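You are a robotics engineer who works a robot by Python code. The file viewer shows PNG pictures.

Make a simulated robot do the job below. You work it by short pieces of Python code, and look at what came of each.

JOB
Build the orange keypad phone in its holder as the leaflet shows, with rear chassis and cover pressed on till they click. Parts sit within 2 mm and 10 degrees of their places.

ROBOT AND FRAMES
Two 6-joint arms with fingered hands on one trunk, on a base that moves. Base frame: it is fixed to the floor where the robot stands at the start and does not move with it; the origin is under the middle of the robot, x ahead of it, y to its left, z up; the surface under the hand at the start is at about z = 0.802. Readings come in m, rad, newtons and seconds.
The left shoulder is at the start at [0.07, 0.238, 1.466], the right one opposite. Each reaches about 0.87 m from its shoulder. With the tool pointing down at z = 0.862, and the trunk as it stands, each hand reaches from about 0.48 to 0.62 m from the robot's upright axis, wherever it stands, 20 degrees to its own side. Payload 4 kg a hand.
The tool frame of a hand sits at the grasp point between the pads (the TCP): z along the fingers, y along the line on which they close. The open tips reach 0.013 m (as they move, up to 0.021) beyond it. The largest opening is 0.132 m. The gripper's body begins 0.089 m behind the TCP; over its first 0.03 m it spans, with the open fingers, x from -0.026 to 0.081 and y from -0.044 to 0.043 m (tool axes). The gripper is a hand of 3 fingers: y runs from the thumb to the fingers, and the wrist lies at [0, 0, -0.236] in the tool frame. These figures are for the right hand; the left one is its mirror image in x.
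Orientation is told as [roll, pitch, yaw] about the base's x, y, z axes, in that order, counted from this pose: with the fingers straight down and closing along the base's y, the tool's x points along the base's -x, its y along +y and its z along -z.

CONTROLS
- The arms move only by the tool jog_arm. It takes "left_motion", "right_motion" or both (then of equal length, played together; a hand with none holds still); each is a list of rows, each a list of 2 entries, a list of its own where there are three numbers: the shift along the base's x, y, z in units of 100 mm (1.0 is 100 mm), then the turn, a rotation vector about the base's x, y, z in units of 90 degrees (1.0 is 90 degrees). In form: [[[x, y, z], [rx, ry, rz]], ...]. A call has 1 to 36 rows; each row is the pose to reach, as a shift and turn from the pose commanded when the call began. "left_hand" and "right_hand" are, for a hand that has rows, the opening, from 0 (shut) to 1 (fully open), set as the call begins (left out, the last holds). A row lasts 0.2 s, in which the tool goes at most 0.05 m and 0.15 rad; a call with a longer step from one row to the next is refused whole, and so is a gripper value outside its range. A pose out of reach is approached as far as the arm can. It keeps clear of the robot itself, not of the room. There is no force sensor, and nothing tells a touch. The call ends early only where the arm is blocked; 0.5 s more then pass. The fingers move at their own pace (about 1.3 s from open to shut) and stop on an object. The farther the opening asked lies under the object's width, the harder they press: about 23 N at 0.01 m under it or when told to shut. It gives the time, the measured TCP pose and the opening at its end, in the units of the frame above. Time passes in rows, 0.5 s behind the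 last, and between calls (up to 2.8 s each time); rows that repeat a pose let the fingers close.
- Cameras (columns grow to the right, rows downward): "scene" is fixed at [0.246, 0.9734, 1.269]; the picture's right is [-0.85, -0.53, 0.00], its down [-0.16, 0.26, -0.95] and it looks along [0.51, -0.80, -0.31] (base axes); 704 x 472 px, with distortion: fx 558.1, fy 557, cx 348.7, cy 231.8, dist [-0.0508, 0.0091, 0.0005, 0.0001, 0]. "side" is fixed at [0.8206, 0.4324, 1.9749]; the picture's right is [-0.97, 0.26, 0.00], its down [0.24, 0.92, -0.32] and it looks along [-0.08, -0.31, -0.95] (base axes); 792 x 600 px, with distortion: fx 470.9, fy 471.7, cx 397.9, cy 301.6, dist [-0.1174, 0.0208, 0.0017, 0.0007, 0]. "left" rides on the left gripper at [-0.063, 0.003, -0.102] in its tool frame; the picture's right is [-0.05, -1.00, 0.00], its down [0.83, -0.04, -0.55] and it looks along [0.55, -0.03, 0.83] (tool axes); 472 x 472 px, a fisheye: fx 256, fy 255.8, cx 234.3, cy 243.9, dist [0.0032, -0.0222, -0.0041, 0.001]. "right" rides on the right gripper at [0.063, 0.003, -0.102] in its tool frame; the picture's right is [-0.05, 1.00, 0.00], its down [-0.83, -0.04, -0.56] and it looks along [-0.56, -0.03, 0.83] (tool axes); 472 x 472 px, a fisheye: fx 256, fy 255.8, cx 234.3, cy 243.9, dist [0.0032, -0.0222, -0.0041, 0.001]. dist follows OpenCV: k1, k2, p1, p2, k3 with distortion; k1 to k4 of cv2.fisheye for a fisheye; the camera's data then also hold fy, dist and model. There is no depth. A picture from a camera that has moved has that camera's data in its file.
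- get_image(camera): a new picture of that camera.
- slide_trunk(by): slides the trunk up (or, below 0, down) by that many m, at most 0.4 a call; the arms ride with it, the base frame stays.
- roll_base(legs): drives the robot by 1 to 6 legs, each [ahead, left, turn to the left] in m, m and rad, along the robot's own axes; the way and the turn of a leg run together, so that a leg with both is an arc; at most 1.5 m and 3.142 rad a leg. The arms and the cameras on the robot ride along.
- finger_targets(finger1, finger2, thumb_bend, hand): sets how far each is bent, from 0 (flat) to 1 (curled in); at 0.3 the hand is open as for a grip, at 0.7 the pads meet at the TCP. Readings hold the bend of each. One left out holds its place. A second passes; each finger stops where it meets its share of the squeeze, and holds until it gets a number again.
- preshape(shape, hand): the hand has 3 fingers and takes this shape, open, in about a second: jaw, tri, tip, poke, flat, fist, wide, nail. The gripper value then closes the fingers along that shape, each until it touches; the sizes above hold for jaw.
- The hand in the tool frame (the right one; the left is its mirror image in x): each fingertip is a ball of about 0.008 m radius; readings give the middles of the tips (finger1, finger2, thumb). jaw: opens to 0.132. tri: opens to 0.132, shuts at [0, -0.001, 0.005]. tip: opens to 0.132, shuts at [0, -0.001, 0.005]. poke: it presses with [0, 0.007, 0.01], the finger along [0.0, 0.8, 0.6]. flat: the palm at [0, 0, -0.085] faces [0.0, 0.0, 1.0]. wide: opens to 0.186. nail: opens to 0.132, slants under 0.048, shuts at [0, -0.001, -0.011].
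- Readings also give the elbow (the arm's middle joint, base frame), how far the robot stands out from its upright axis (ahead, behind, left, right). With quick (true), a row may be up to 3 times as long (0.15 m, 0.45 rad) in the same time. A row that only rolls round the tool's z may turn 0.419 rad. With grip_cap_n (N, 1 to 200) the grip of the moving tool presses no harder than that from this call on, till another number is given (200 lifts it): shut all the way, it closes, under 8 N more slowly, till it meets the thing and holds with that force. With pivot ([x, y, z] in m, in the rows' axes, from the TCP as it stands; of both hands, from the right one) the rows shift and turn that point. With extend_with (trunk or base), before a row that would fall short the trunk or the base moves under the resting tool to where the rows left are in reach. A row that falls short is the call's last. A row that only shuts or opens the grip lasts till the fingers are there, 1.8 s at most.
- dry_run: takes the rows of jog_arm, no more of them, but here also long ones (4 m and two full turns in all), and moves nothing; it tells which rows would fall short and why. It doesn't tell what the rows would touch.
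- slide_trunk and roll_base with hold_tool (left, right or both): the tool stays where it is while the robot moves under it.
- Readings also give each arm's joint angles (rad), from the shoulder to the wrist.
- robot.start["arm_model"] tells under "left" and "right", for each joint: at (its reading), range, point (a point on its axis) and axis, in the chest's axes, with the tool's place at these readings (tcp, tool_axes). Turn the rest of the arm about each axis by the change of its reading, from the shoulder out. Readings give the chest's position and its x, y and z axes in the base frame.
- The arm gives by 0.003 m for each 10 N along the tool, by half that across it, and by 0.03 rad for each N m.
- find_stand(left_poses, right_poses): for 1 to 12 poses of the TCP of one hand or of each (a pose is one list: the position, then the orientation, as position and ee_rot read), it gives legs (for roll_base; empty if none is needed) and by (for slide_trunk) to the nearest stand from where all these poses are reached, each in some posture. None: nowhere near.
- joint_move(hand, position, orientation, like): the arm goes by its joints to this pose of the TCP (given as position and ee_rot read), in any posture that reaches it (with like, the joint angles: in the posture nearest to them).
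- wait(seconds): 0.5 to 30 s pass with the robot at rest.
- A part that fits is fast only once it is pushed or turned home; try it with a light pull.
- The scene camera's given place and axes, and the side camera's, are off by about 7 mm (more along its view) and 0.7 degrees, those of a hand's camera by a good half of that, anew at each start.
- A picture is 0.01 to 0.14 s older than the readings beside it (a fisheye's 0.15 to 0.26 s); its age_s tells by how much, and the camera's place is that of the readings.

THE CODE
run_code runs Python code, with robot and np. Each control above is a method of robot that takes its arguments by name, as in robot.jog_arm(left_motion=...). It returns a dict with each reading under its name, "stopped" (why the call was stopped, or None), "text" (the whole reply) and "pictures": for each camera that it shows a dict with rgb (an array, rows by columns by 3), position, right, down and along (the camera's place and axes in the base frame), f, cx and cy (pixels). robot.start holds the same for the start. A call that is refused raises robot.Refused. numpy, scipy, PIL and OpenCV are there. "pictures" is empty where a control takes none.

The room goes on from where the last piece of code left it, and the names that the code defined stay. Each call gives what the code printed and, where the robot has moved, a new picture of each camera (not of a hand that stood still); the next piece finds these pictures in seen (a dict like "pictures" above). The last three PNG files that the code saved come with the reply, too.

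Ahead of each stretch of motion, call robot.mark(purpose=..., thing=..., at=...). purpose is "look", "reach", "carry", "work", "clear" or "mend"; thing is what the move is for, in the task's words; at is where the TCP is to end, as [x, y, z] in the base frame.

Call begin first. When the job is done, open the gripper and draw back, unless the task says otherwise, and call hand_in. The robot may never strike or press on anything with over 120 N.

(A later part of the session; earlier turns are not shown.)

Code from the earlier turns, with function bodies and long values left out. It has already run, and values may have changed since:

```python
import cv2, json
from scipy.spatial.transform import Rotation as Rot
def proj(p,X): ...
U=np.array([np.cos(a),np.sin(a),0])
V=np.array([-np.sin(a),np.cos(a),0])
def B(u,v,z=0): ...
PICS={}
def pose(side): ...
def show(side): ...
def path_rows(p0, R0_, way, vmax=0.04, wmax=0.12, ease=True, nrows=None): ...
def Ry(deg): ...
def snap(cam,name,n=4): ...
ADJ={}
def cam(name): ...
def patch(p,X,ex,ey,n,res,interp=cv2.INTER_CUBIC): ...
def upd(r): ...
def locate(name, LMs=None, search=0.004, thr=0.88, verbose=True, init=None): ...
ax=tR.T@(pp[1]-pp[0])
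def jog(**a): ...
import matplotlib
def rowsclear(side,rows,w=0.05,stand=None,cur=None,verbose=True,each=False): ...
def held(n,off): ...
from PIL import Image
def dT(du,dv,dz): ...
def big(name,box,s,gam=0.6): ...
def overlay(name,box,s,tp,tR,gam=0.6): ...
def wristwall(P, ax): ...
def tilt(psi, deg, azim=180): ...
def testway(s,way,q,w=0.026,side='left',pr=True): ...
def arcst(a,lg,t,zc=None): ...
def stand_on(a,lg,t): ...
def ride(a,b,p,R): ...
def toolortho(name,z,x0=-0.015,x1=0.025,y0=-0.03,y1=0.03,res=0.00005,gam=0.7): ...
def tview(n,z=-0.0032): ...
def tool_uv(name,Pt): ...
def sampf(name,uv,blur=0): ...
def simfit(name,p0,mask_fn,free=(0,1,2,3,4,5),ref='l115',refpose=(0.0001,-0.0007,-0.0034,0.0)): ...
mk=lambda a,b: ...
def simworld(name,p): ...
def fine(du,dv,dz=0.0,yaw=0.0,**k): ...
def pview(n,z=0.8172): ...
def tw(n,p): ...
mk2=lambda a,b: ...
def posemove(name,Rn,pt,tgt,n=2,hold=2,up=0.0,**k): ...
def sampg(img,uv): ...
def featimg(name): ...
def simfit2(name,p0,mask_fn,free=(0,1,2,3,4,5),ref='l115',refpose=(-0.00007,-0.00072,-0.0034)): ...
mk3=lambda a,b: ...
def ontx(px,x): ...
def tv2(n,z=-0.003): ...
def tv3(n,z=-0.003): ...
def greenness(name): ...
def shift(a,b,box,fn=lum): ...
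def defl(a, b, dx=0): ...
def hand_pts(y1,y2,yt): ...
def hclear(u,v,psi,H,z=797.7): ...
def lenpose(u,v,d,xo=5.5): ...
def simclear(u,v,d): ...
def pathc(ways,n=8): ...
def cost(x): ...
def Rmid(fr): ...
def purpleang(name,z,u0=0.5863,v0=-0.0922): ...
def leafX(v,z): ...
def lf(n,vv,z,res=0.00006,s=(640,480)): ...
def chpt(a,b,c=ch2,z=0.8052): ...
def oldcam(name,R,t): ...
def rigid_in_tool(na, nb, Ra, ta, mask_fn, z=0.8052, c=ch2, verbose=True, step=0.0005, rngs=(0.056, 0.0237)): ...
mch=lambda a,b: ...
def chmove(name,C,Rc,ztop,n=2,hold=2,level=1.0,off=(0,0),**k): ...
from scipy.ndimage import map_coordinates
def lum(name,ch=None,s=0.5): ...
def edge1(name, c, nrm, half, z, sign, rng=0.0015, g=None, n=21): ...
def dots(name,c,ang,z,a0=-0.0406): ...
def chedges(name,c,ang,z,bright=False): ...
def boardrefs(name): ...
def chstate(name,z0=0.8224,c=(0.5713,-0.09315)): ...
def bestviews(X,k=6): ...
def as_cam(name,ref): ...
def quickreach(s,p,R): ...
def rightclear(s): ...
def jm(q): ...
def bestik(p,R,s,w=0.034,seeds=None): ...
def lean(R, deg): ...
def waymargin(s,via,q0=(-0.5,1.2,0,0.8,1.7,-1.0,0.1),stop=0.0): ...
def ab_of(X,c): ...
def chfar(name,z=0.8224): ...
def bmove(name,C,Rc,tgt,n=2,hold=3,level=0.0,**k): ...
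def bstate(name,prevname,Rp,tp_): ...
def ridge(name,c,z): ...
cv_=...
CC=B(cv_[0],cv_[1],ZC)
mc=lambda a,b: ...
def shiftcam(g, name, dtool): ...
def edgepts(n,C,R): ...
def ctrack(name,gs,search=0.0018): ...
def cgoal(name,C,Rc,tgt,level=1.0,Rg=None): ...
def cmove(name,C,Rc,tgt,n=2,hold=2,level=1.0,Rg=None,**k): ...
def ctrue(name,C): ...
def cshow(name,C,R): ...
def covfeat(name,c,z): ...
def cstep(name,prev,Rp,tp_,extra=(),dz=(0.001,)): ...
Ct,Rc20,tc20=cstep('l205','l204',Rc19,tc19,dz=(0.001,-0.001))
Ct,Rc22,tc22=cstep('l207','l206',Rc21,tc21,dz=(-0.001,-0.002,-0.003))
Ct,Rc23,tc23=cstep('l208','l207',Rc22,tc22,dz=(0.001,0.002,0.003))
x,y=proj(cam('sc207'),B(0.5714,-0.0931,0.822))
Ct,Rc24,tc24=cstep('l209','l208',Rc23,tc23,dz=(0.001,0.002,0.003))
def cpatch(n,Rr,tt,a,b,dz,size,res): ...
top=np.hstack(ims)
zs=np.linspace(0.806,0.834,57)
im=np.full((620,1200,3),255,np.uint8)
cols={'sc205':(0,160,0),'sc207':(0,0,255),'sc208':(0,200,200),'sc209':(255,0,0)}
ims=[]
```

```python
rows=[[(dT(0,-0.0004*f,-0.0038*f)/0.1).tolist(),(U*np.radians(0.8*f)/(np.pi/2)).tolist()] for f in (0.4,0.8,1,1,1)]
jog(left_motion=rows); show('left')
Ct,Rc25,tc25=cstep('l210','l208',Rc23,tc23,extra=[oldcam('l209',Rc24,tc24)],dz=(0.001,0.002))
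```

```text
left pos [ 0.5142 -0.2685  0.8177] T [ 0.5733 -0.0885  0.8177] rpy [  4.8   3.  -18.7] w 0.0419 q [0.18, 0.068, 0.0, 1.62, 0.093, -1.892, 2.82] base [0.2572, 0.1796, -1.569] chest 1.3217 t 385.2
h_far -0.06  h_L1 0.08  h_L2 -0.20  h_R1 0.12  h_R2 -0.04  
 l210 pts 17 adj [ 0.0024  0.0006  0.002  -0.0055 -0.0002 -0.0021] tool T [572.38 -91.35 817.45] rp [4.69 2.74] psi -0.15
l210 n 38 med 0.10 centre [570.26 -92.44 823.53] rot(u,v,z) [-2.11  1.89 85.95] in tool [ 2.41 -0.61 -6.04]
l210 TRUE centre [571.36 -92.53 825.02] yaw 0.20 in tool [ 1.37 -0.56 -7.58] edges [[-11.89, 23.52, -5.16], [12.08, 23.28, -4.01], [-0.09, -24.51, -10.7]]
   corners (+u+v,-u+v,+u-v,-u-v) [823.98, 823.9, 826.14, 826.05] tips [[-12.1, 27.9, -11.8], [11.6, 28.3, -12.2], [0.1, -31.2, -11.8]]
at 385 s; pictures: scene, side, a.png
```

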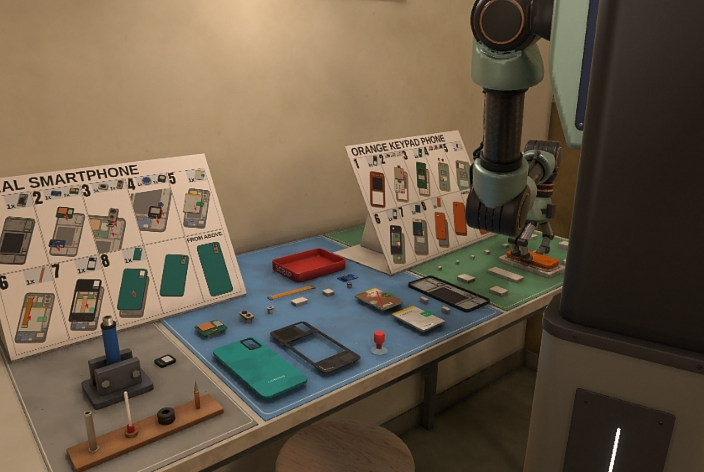

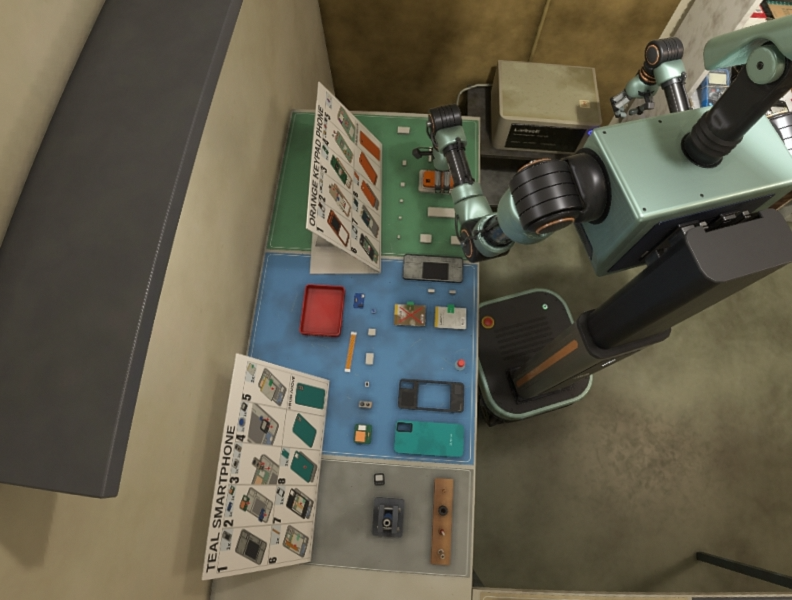

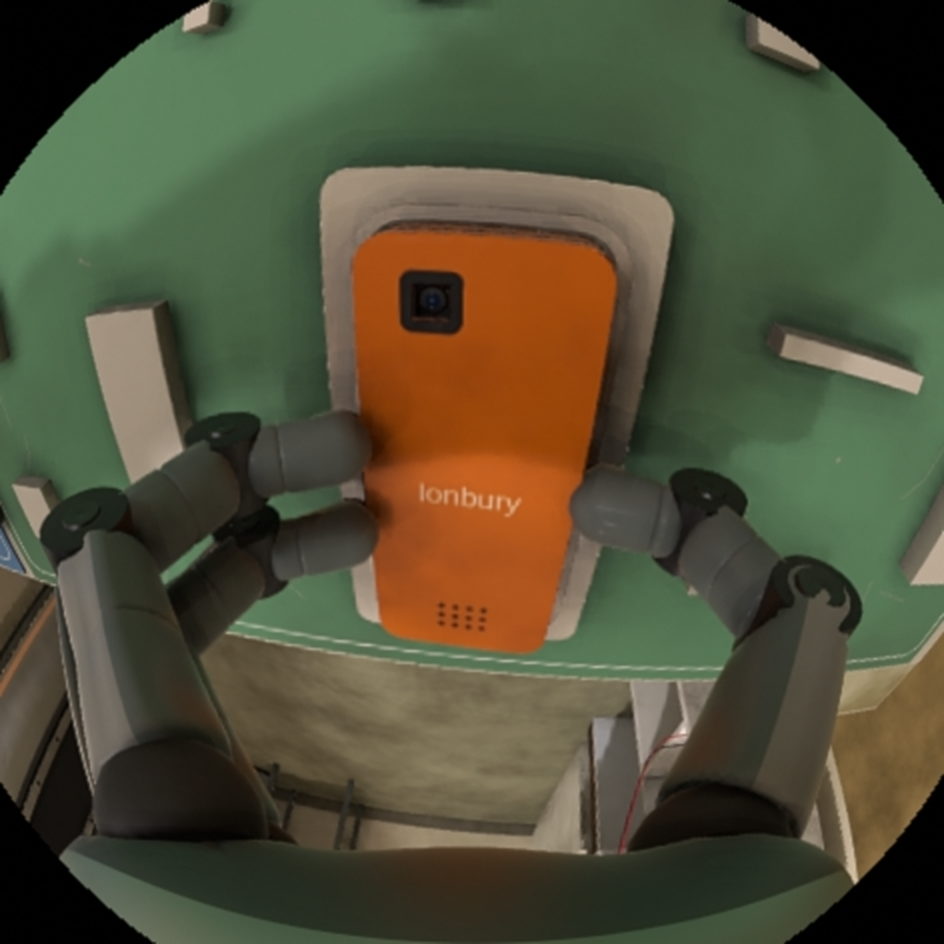

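```python
rows=[[(dT(0,-0.0003*f,-0.0004*f)/0.1).tolist(),(U*np.radians(2.3*f)/(np.pi/2)).tolist()] for f in (0.5,1,1)]
out=rowsclear('left',rows,w=0.045)
jog(left_motion=rows); show('left')
Ct,Rc26,tc26=cstep('l211','l210',Rc25,tc25,dz=(0.001,-0.001))
robot.mark(purpose='clear',thing='cover',at=B(0.572,-0.085,0.90).tolist())
rows=[[(dT(0,-0.0003,0.0012)*f/0.1).tolist(),[0,0,0]] for f in (0.5,1,1,1)]
jog(left_motion=rows,left_hand=0.356); show('left')
Ct,Rc27,tc27=cstep('l212','l211',Rc26,tc26,extra=[oldcam('l212',Rc22,tc22)] if 'l212' in PICS else [],dz=(0.001,-0.001))
```

```text
left 3 rows; min clear (d,sphere,row) {} ikerr 0.0 q6 min -1.91 q2 0.06 0.06 elbow min 1.56 q7 2.81 2.82
left pos [ 0.5137 -0.269   0.8175] T [ 0.573  -0.0891  0.8175] rpy [  7.1   2.8 -18.6] w 0.042 q [0.208, 0.052, 0.0, 1.58, 0.059, -1.92, 2.815] base [0.2572, 0.1796, -1.569] chest 1.3214 t 386.0
h_far -0.01  h_L1 0.00  h_L2 -0.14  h_R1 0.17  h_R2 -0.13  
 l211 pts 15 adj [ 0.0028  0.0005  0.0016 -0.0019 -0.0046 -0.0056] tool T [572.55 -92.07 816.76] rp [6.8  2.71] psi 0.0
l211 n 38 med 0.14 centre [570.48 -93.22 822.78] rot(u,v,z) [-0.23  0.14 86.05] in tool [ 2.36 -0.44 -6.01]
l211 TRUE centre [571.58 -93.35 824.27] yaw 0.27 in tool [ 1.33 -0.39 -7.55] edges [[-11.87, 23.71, -5.21], [12.1, 23.46, -4.08], [-0.11, -24.34, -10.58]]
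   corners (+u+v,-u+v,+u-v,-u-v) [824.22, 824.12, 824.42, 824.32] tips [[-11.9, 29.1, -12.1], [11.6, 28.3, -12.2], [0.1, -31.2, -11.8]]
left pos [ 0.5134 -0.2698  0.8174] T [ 0.573  -0.09    0.8174] rpy [  6.9   2.9 -18.6] w 0.0477 q [0.202, 0.056, 0.0, 1.585, 0.066, -1.916, 2.815] base [0.2572, 0.1796, -1.569] chest 1.3197 t 387.4
h_far -0.06  h_L1 0.02  h_L2 -0.05  h_R1 0.15  h_R2 -0.01  
 l212 pts 18 adj [ 0.0007 -0.0001  0.002  -0.0038 -0.0001 -0.0022] tool T [572.4  -91.46 815.49] rp [6.84 2.86] psi -0.01
l212 n 38 med 0.13 centre [570.33 -93.14 822.81] rot(u,v,z) [-0.16  0.09 86.04] in tool [ 2.44 -0.82 -7.35]
l212 TRUE centre [571.44 -93.27 824.26] yaw 0.27 in tool [ 1.4  -0.76 -8.86] edges [[-11.87, 23.35, -6.58], [12.1, 23.09, -5.39], [-0.11, -24.72, -11.89]]
   corners (+u+v,-u+v,+u-v,-u-v) [824.23, 824.16, 824.37, 824.29] tips [[-11.9, 30.8, -11.4], [12.3, 30.7, -11.2], [-0.1, -34.1, -12.4]]
at 387 s; pictures: scene, left, side, a.png
```

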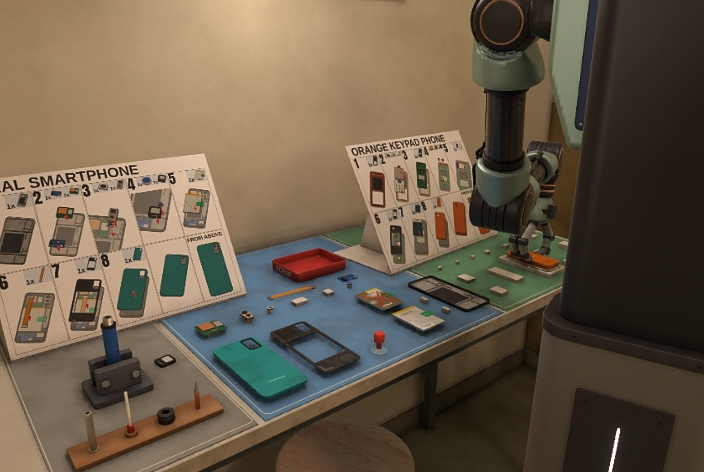

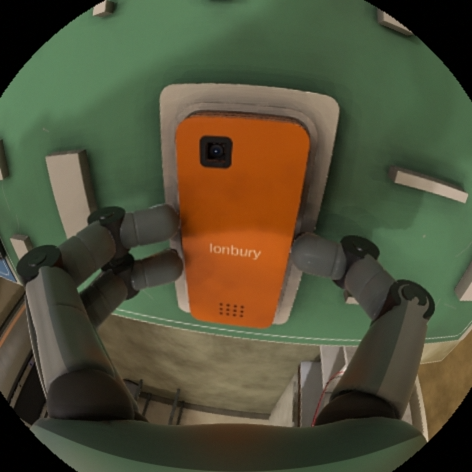

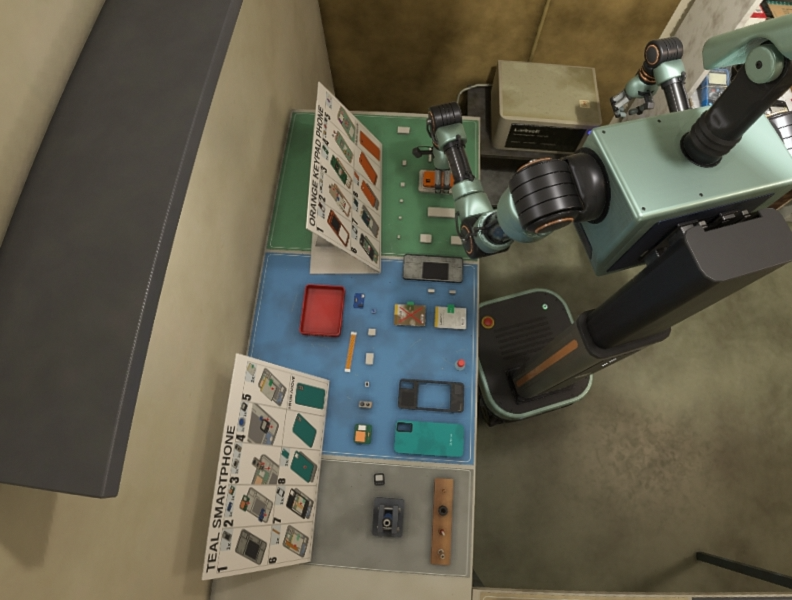

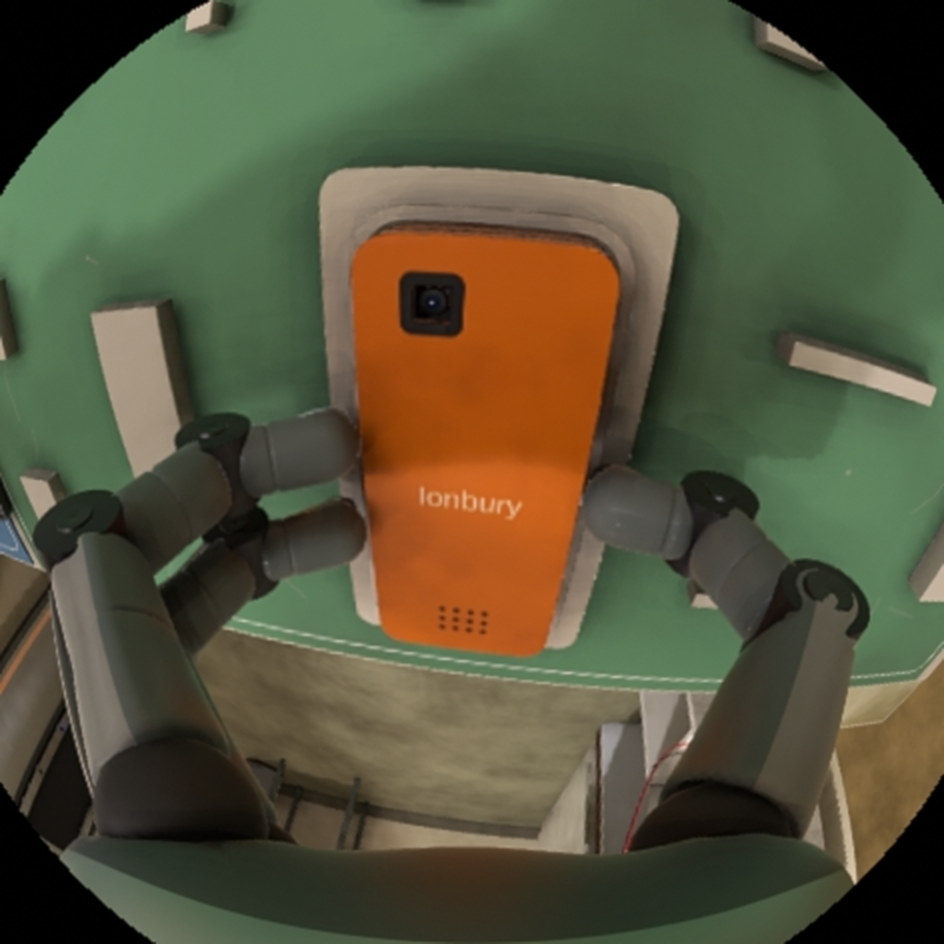

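```python
p,R=pose('left')
Rl=Ry(-5)
p1=p+np.array([0,0,0.012])+dT(0,0.0004,0); p2=p+np.array([0,0,0.045])+dT(0,0.002,0)
rowsA=path_rows(p,R,[(p1,R),(p2,Rot.from_rotvec(Rot.from_matrix(Rl@R.T).as_rotvec()*0.4).as_matrix()@R)],vmax=0.016)
R2=Rot.from_rotvec(Rot.from_matrix(Rl@R.T).as_rotvec()*0.4).as_matrix()@R
p3=B(0.50,-0.07,0.915); R3=Rot.from_rotvec(U*np.radians(-4)).as_matrix()@Ry(-20)
rowsB=path_rows(p2,R2,[(p2+np.array([0,0,0.03])+dT(-0.015,0.004,0),Rl),(p3,R3)],vmax=0.025)
rowsAll=path_rows(p,R,[(p1,R),(p2,R2),(p2+np.array([0,0,0.03])+dT(-0.015,0.004,0),Rl),(p3,R3)],vmax=0.025)
rowsclear('left',rowsAll,w=0.13)
print(len(rowsA),len(rowsB)); print(robot.dry_run(left_motion=rowsAll)['text'][:500])
```

```text
left 8 rows; min clear (d,sphere,row) {} ikerr 0.0135 q6 min -2.01 q2 -0.26 0.06 elbow min 1.6 q7 2.32 2.82
5 6
left hand would fall short: row 3, 4, 5, 6, 7, 8 (row 3: joint 5 at its end (1 is at the shoulder); short by 0.008 m and 0.017 rad; the last pose is in reach with the trunk moved by 0.1 m; with extend_with the robot looks for a place from which the rows are in reach)
left fingertips at the last pose, as now bent (base frame): [[0.479, -0.21, 0.923], [0.46, -0.195, 0.922], [0.429, -0.253, 0.928]]
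at 387 s; pictures: scene, side
```

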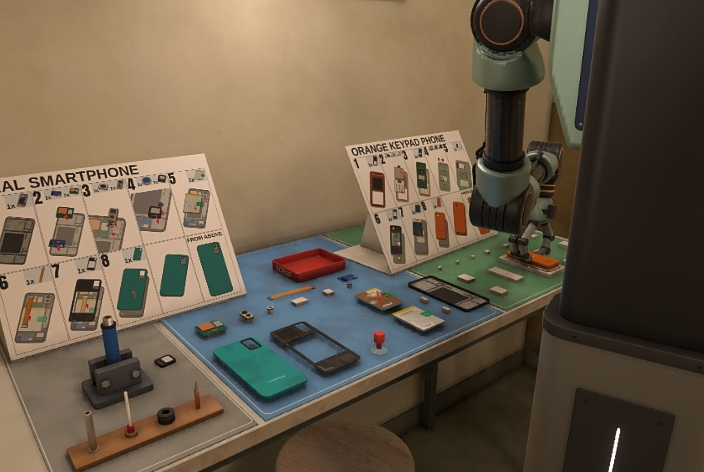

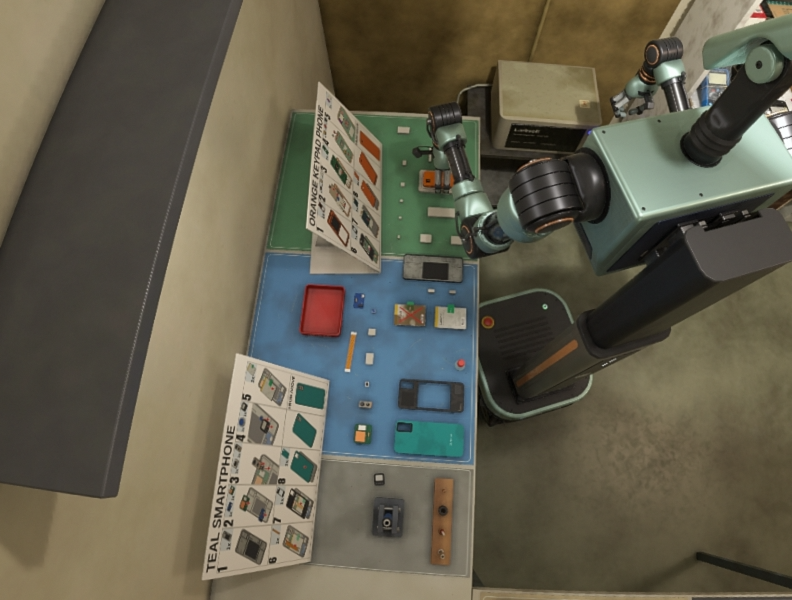

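```python
robot.mark(purpose='clear',thing='cover',at=B(0.545,-0.03,0.925).tolist())
upd(robot.slide_trunk(by=0.10)); show('left'); show('right')
snap('left','l213'); ADJ['l213']=ADJ['l212'].copy()
p,R=pose('left')
p3=B(0.545,-0.03,p[2]+0.008); R3=Ry(-12)
rows=path_rows(p,R,[(p3,R3)],vmax=0.018)
rowsclear('left',rows,w=0.13)
txt=robot.dry_run(left_motion=rows)['text']; print(len(rows),txt[:200])
Image.fromarray(PICS['l213']['rgb']).resize((944,944),Image.LANCZOS).save('a.png')
if 'every row is in reach' in txt:
    jog(left_motion=rows,left_hand=1.0,grip_cap_n=200); show('left')
    snap('left','l214'); ADJ['l214']=ADJ['l213'].copy()
    Image.fromarray(PICS['l214']['rgb']).resize((944,944),Image.LANCZOS).save('b.png')
```

```text
left pos [ 0.5135 -0.2694  0.9144] T [ 0.5729 -0.0895  0.9144] rpy [  7.    2.9 -18.6] w 0.048 q [0.204, 0.056, 0.0, 1.585, 0.068, -1.92, 2.815] base [0.2572, 0.1796, -1.569] chest 1.4197 t 389.2
right pos [-0.0633 -0.309   0.9933] T [ 0.0397 -0.3129  0.9933] rpy [   0.    -0.1 -101.5] w 0.0127 q [0.288, 0.276, 0.0, 1.7, 0.29, -1.979, -1.332] base [0.2572, 0.1796, -1.569] chest 1.4197 t 389.2
left 6 rows; min clear (d,sphere,row) {} ikerr 0.0 q6 min -1.91 q2 0.04 0.05 elbow min 1.61 q7 2.62 2.79
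6 every row is in reach
left fingertips at the last pose, as now bent (base frame): [[0.532, -0.184, 0.935], [0.512, -0.172, 0.935], [0.489, -0.233, 0.936]]
left pos [ 0.5054 -0.2044  0.9247] T [ 0.5443 -0.0306  0.9247] rpy [ -0.1   0.3 -31.2] w 0.132 q [-0.086, 0.044, 0.0, 1.955, 0.051, -1.868, 2.615] base [0.2572, 0.1796, -1.569] chest 1.4197 t 390.8
at 391 s; pictures: scene, right, left, side, a.png, b.png
```

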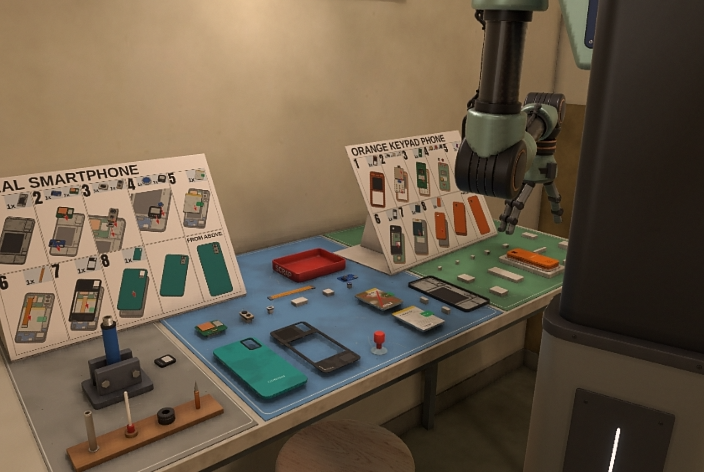

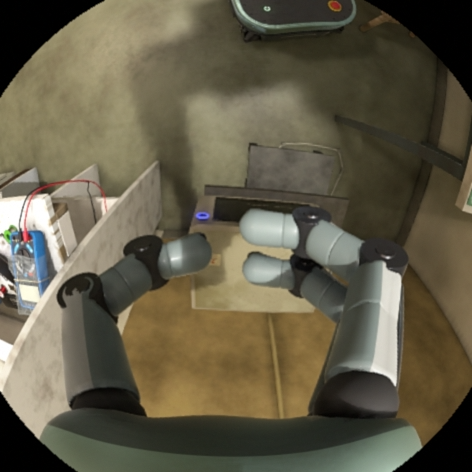

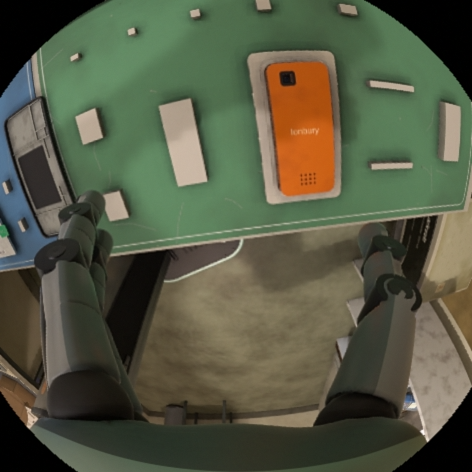

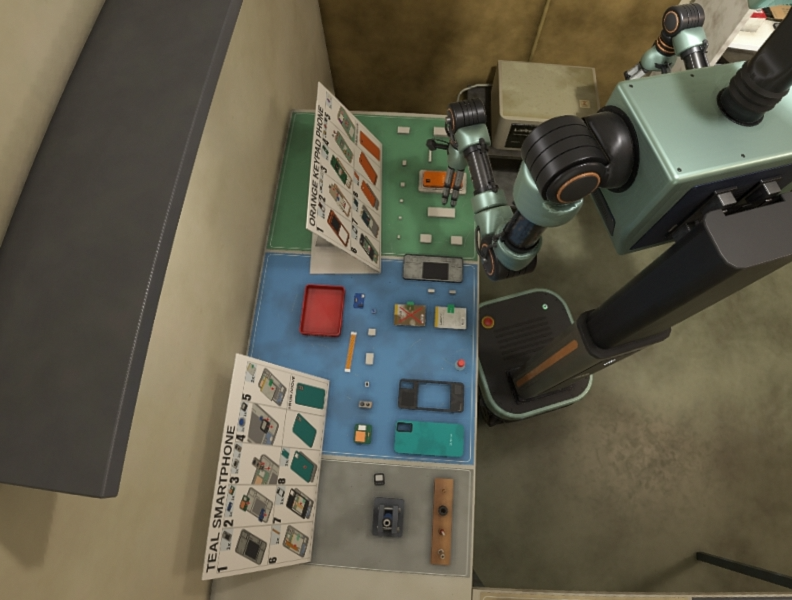

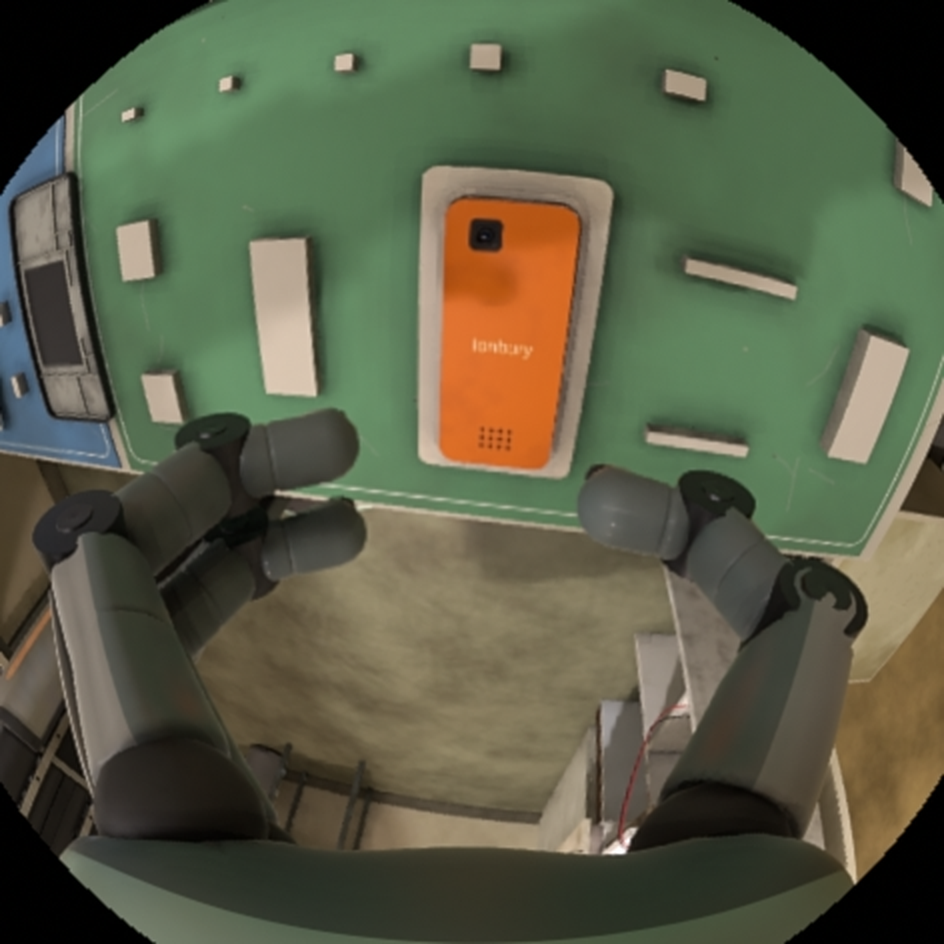

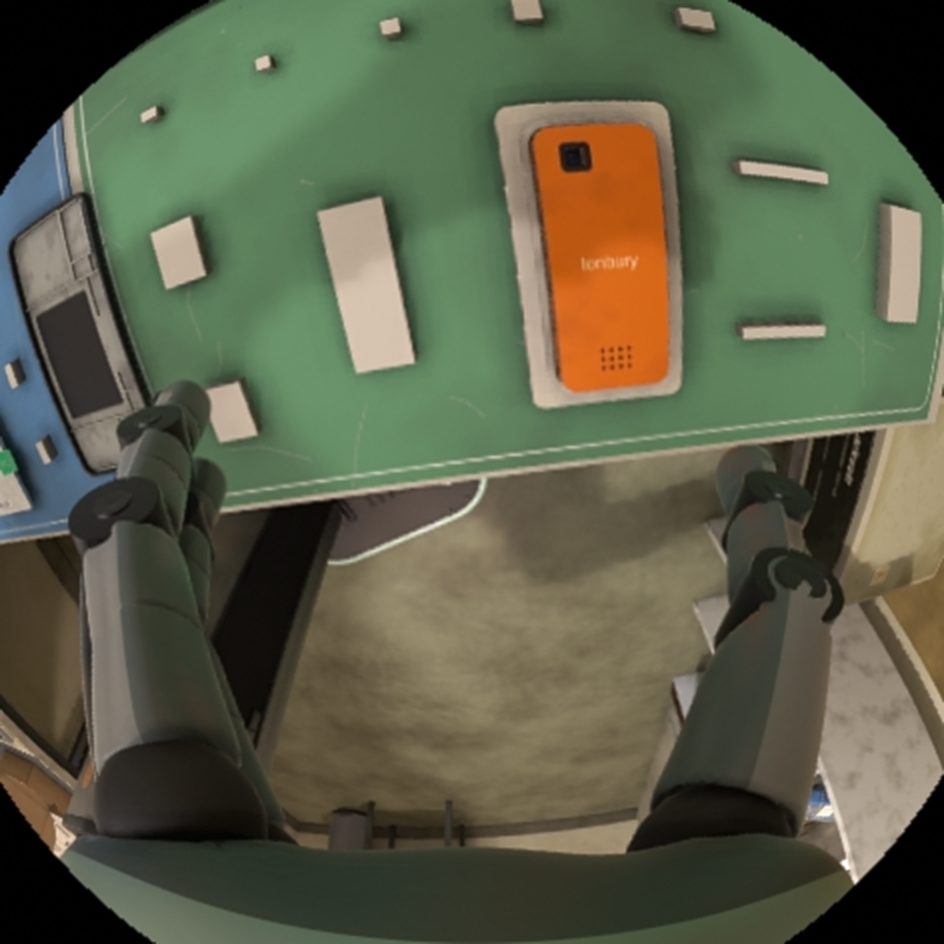

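```python
snap('scene','sc214',12); snap('side','s214',8)
locate('l213',search=0.005); print(ridge('l213',(0.5714,-0.0932,0.2),0.8243))
ims=[cv2.resize(PICS[n]['fl'][int(y-22):int(y+22),int(x-45):int(x+45)],None,fx=11,fy=11,interpolation=cv2.INTER_LANCZOS4) for n in('sc205','sc214')]
Image.fromarray((255*(np.clip(np.vstack(ims),0,255)/200.).clip(0,1)**0.7).astype(np.uint8)).save('a.png')
s0=robot.start['pictures']
Image.fromarray(np.vstack([np.hstack([s0['side']['rgb'][60:590,190:520],PICS['s214']['rgb'][60:590,190:520]])])).resize((1320,1060),Image.LANCZOS).save('b.png')
Image.fromarray(np.vstack([s0['scene']['rgb'],PICS['sc214']['rgb']])).save('c.png')
```

```text
l213 n 68 med 0.27 adj [ 0.0023 -0.0005  0.0024 -0.0018 -0.0005 -0.0029] tool T [ 0.5727 -0.0911  0.9145] rpy [  6.87   3.03 -18.76]
{'f': 56.12, 'b': -56.13, 'L1': 23.88, 'R1': -24.14, 'L2': 23.97, 'R2': -24.15}
at 391 s; pictures: a.png, b.png, c.png
```

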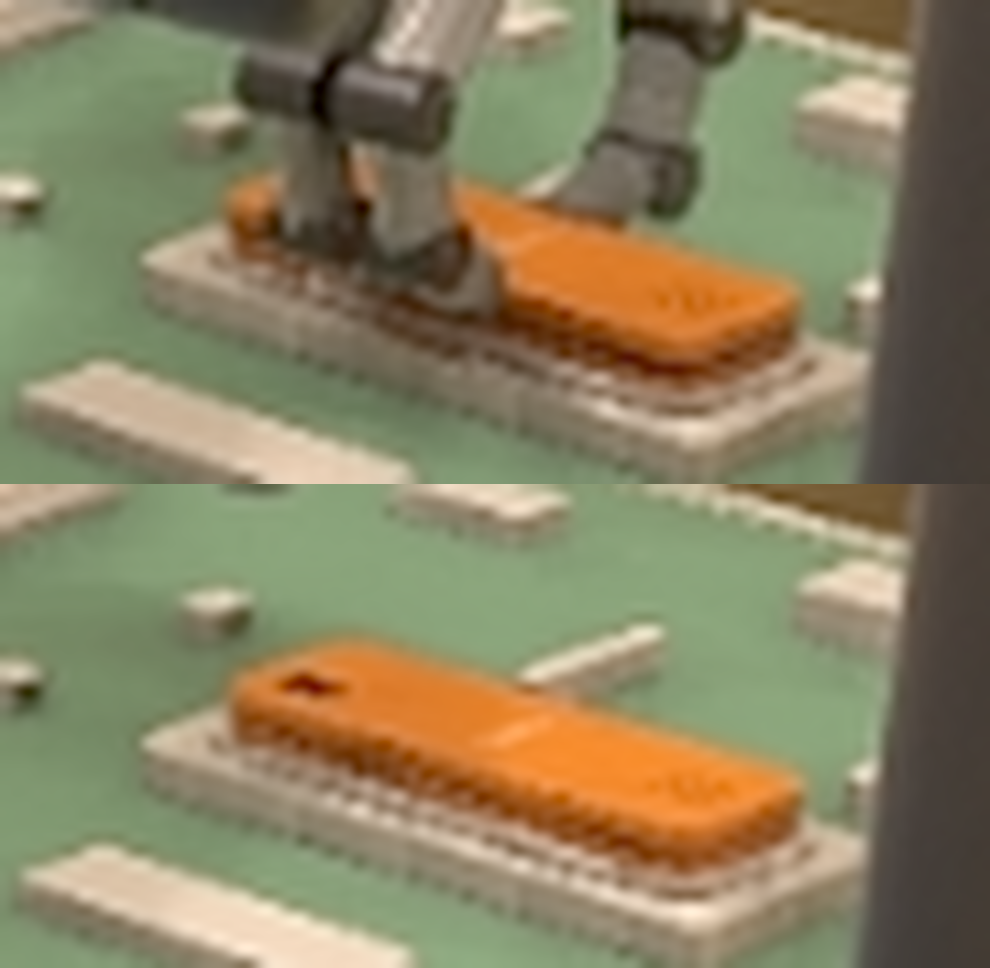

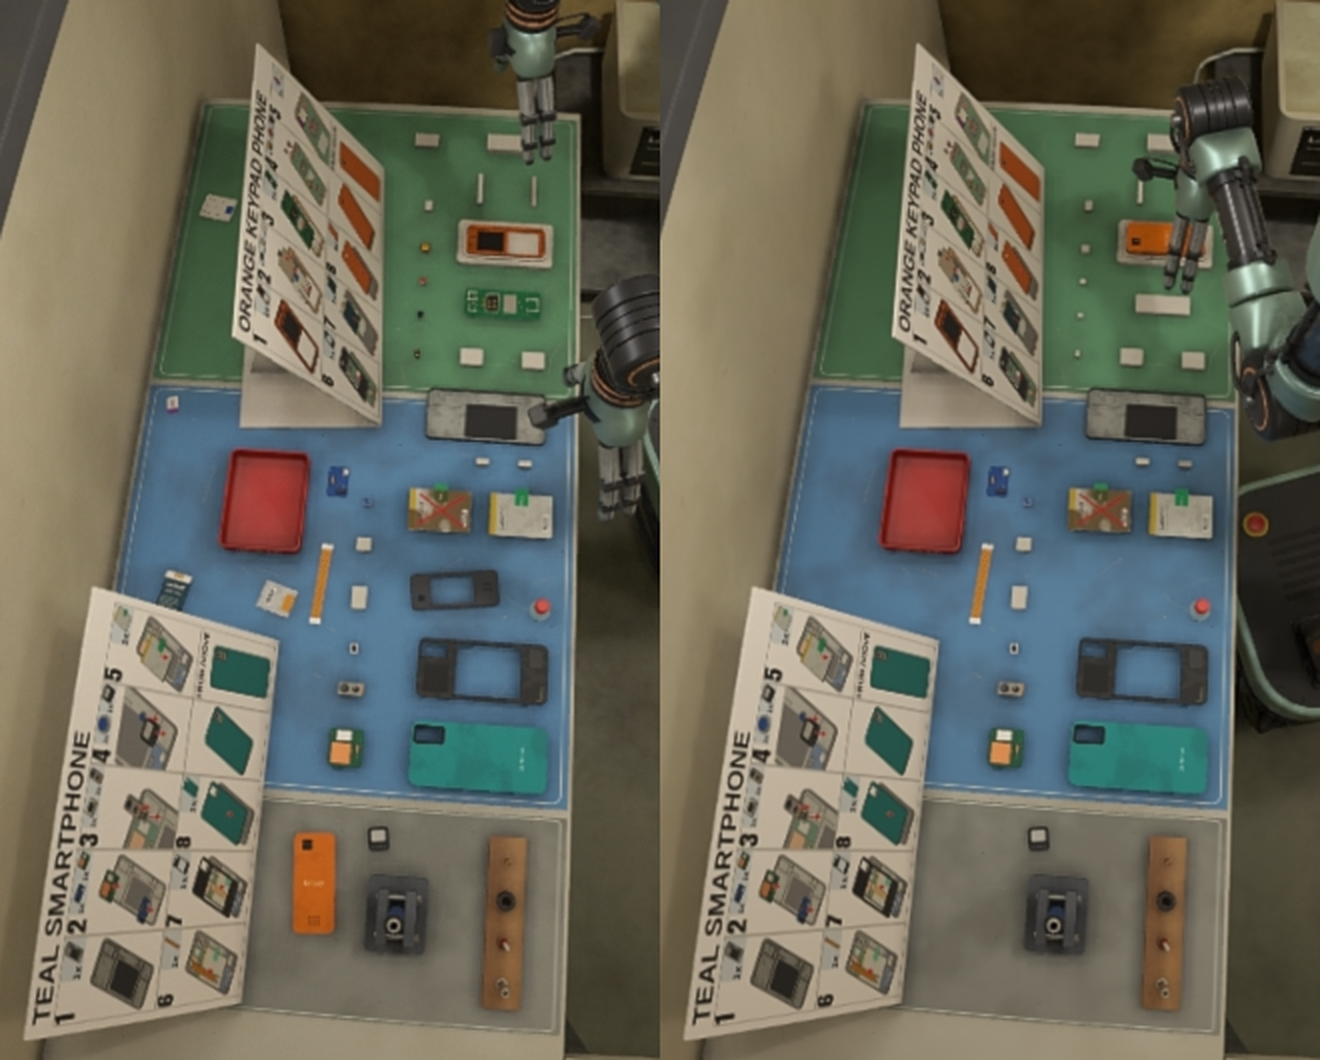

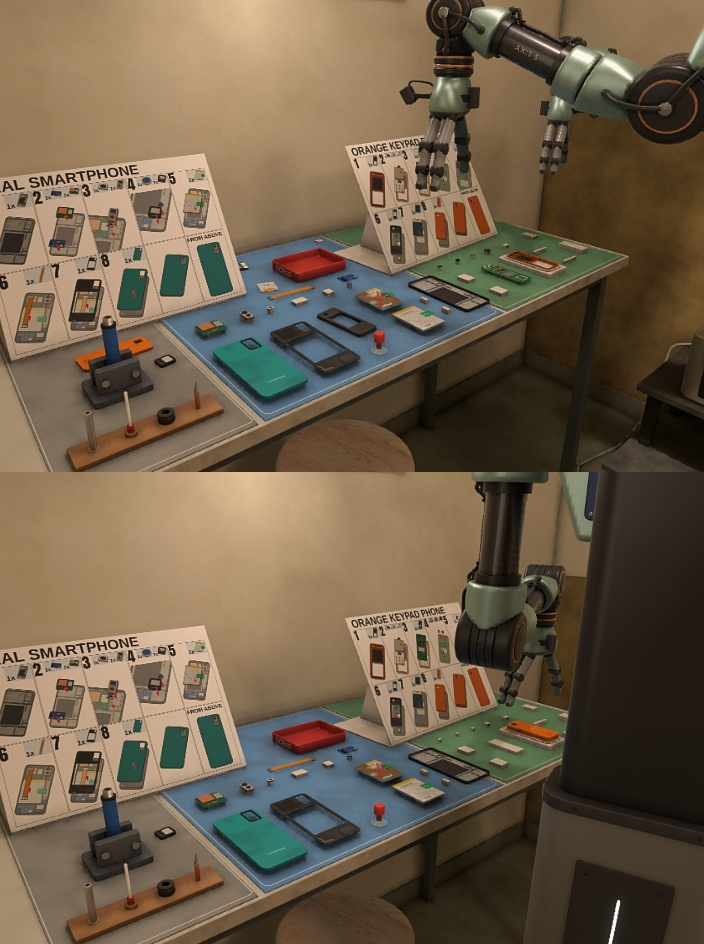

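Request:
hand_in()

```text
Handed in.
```

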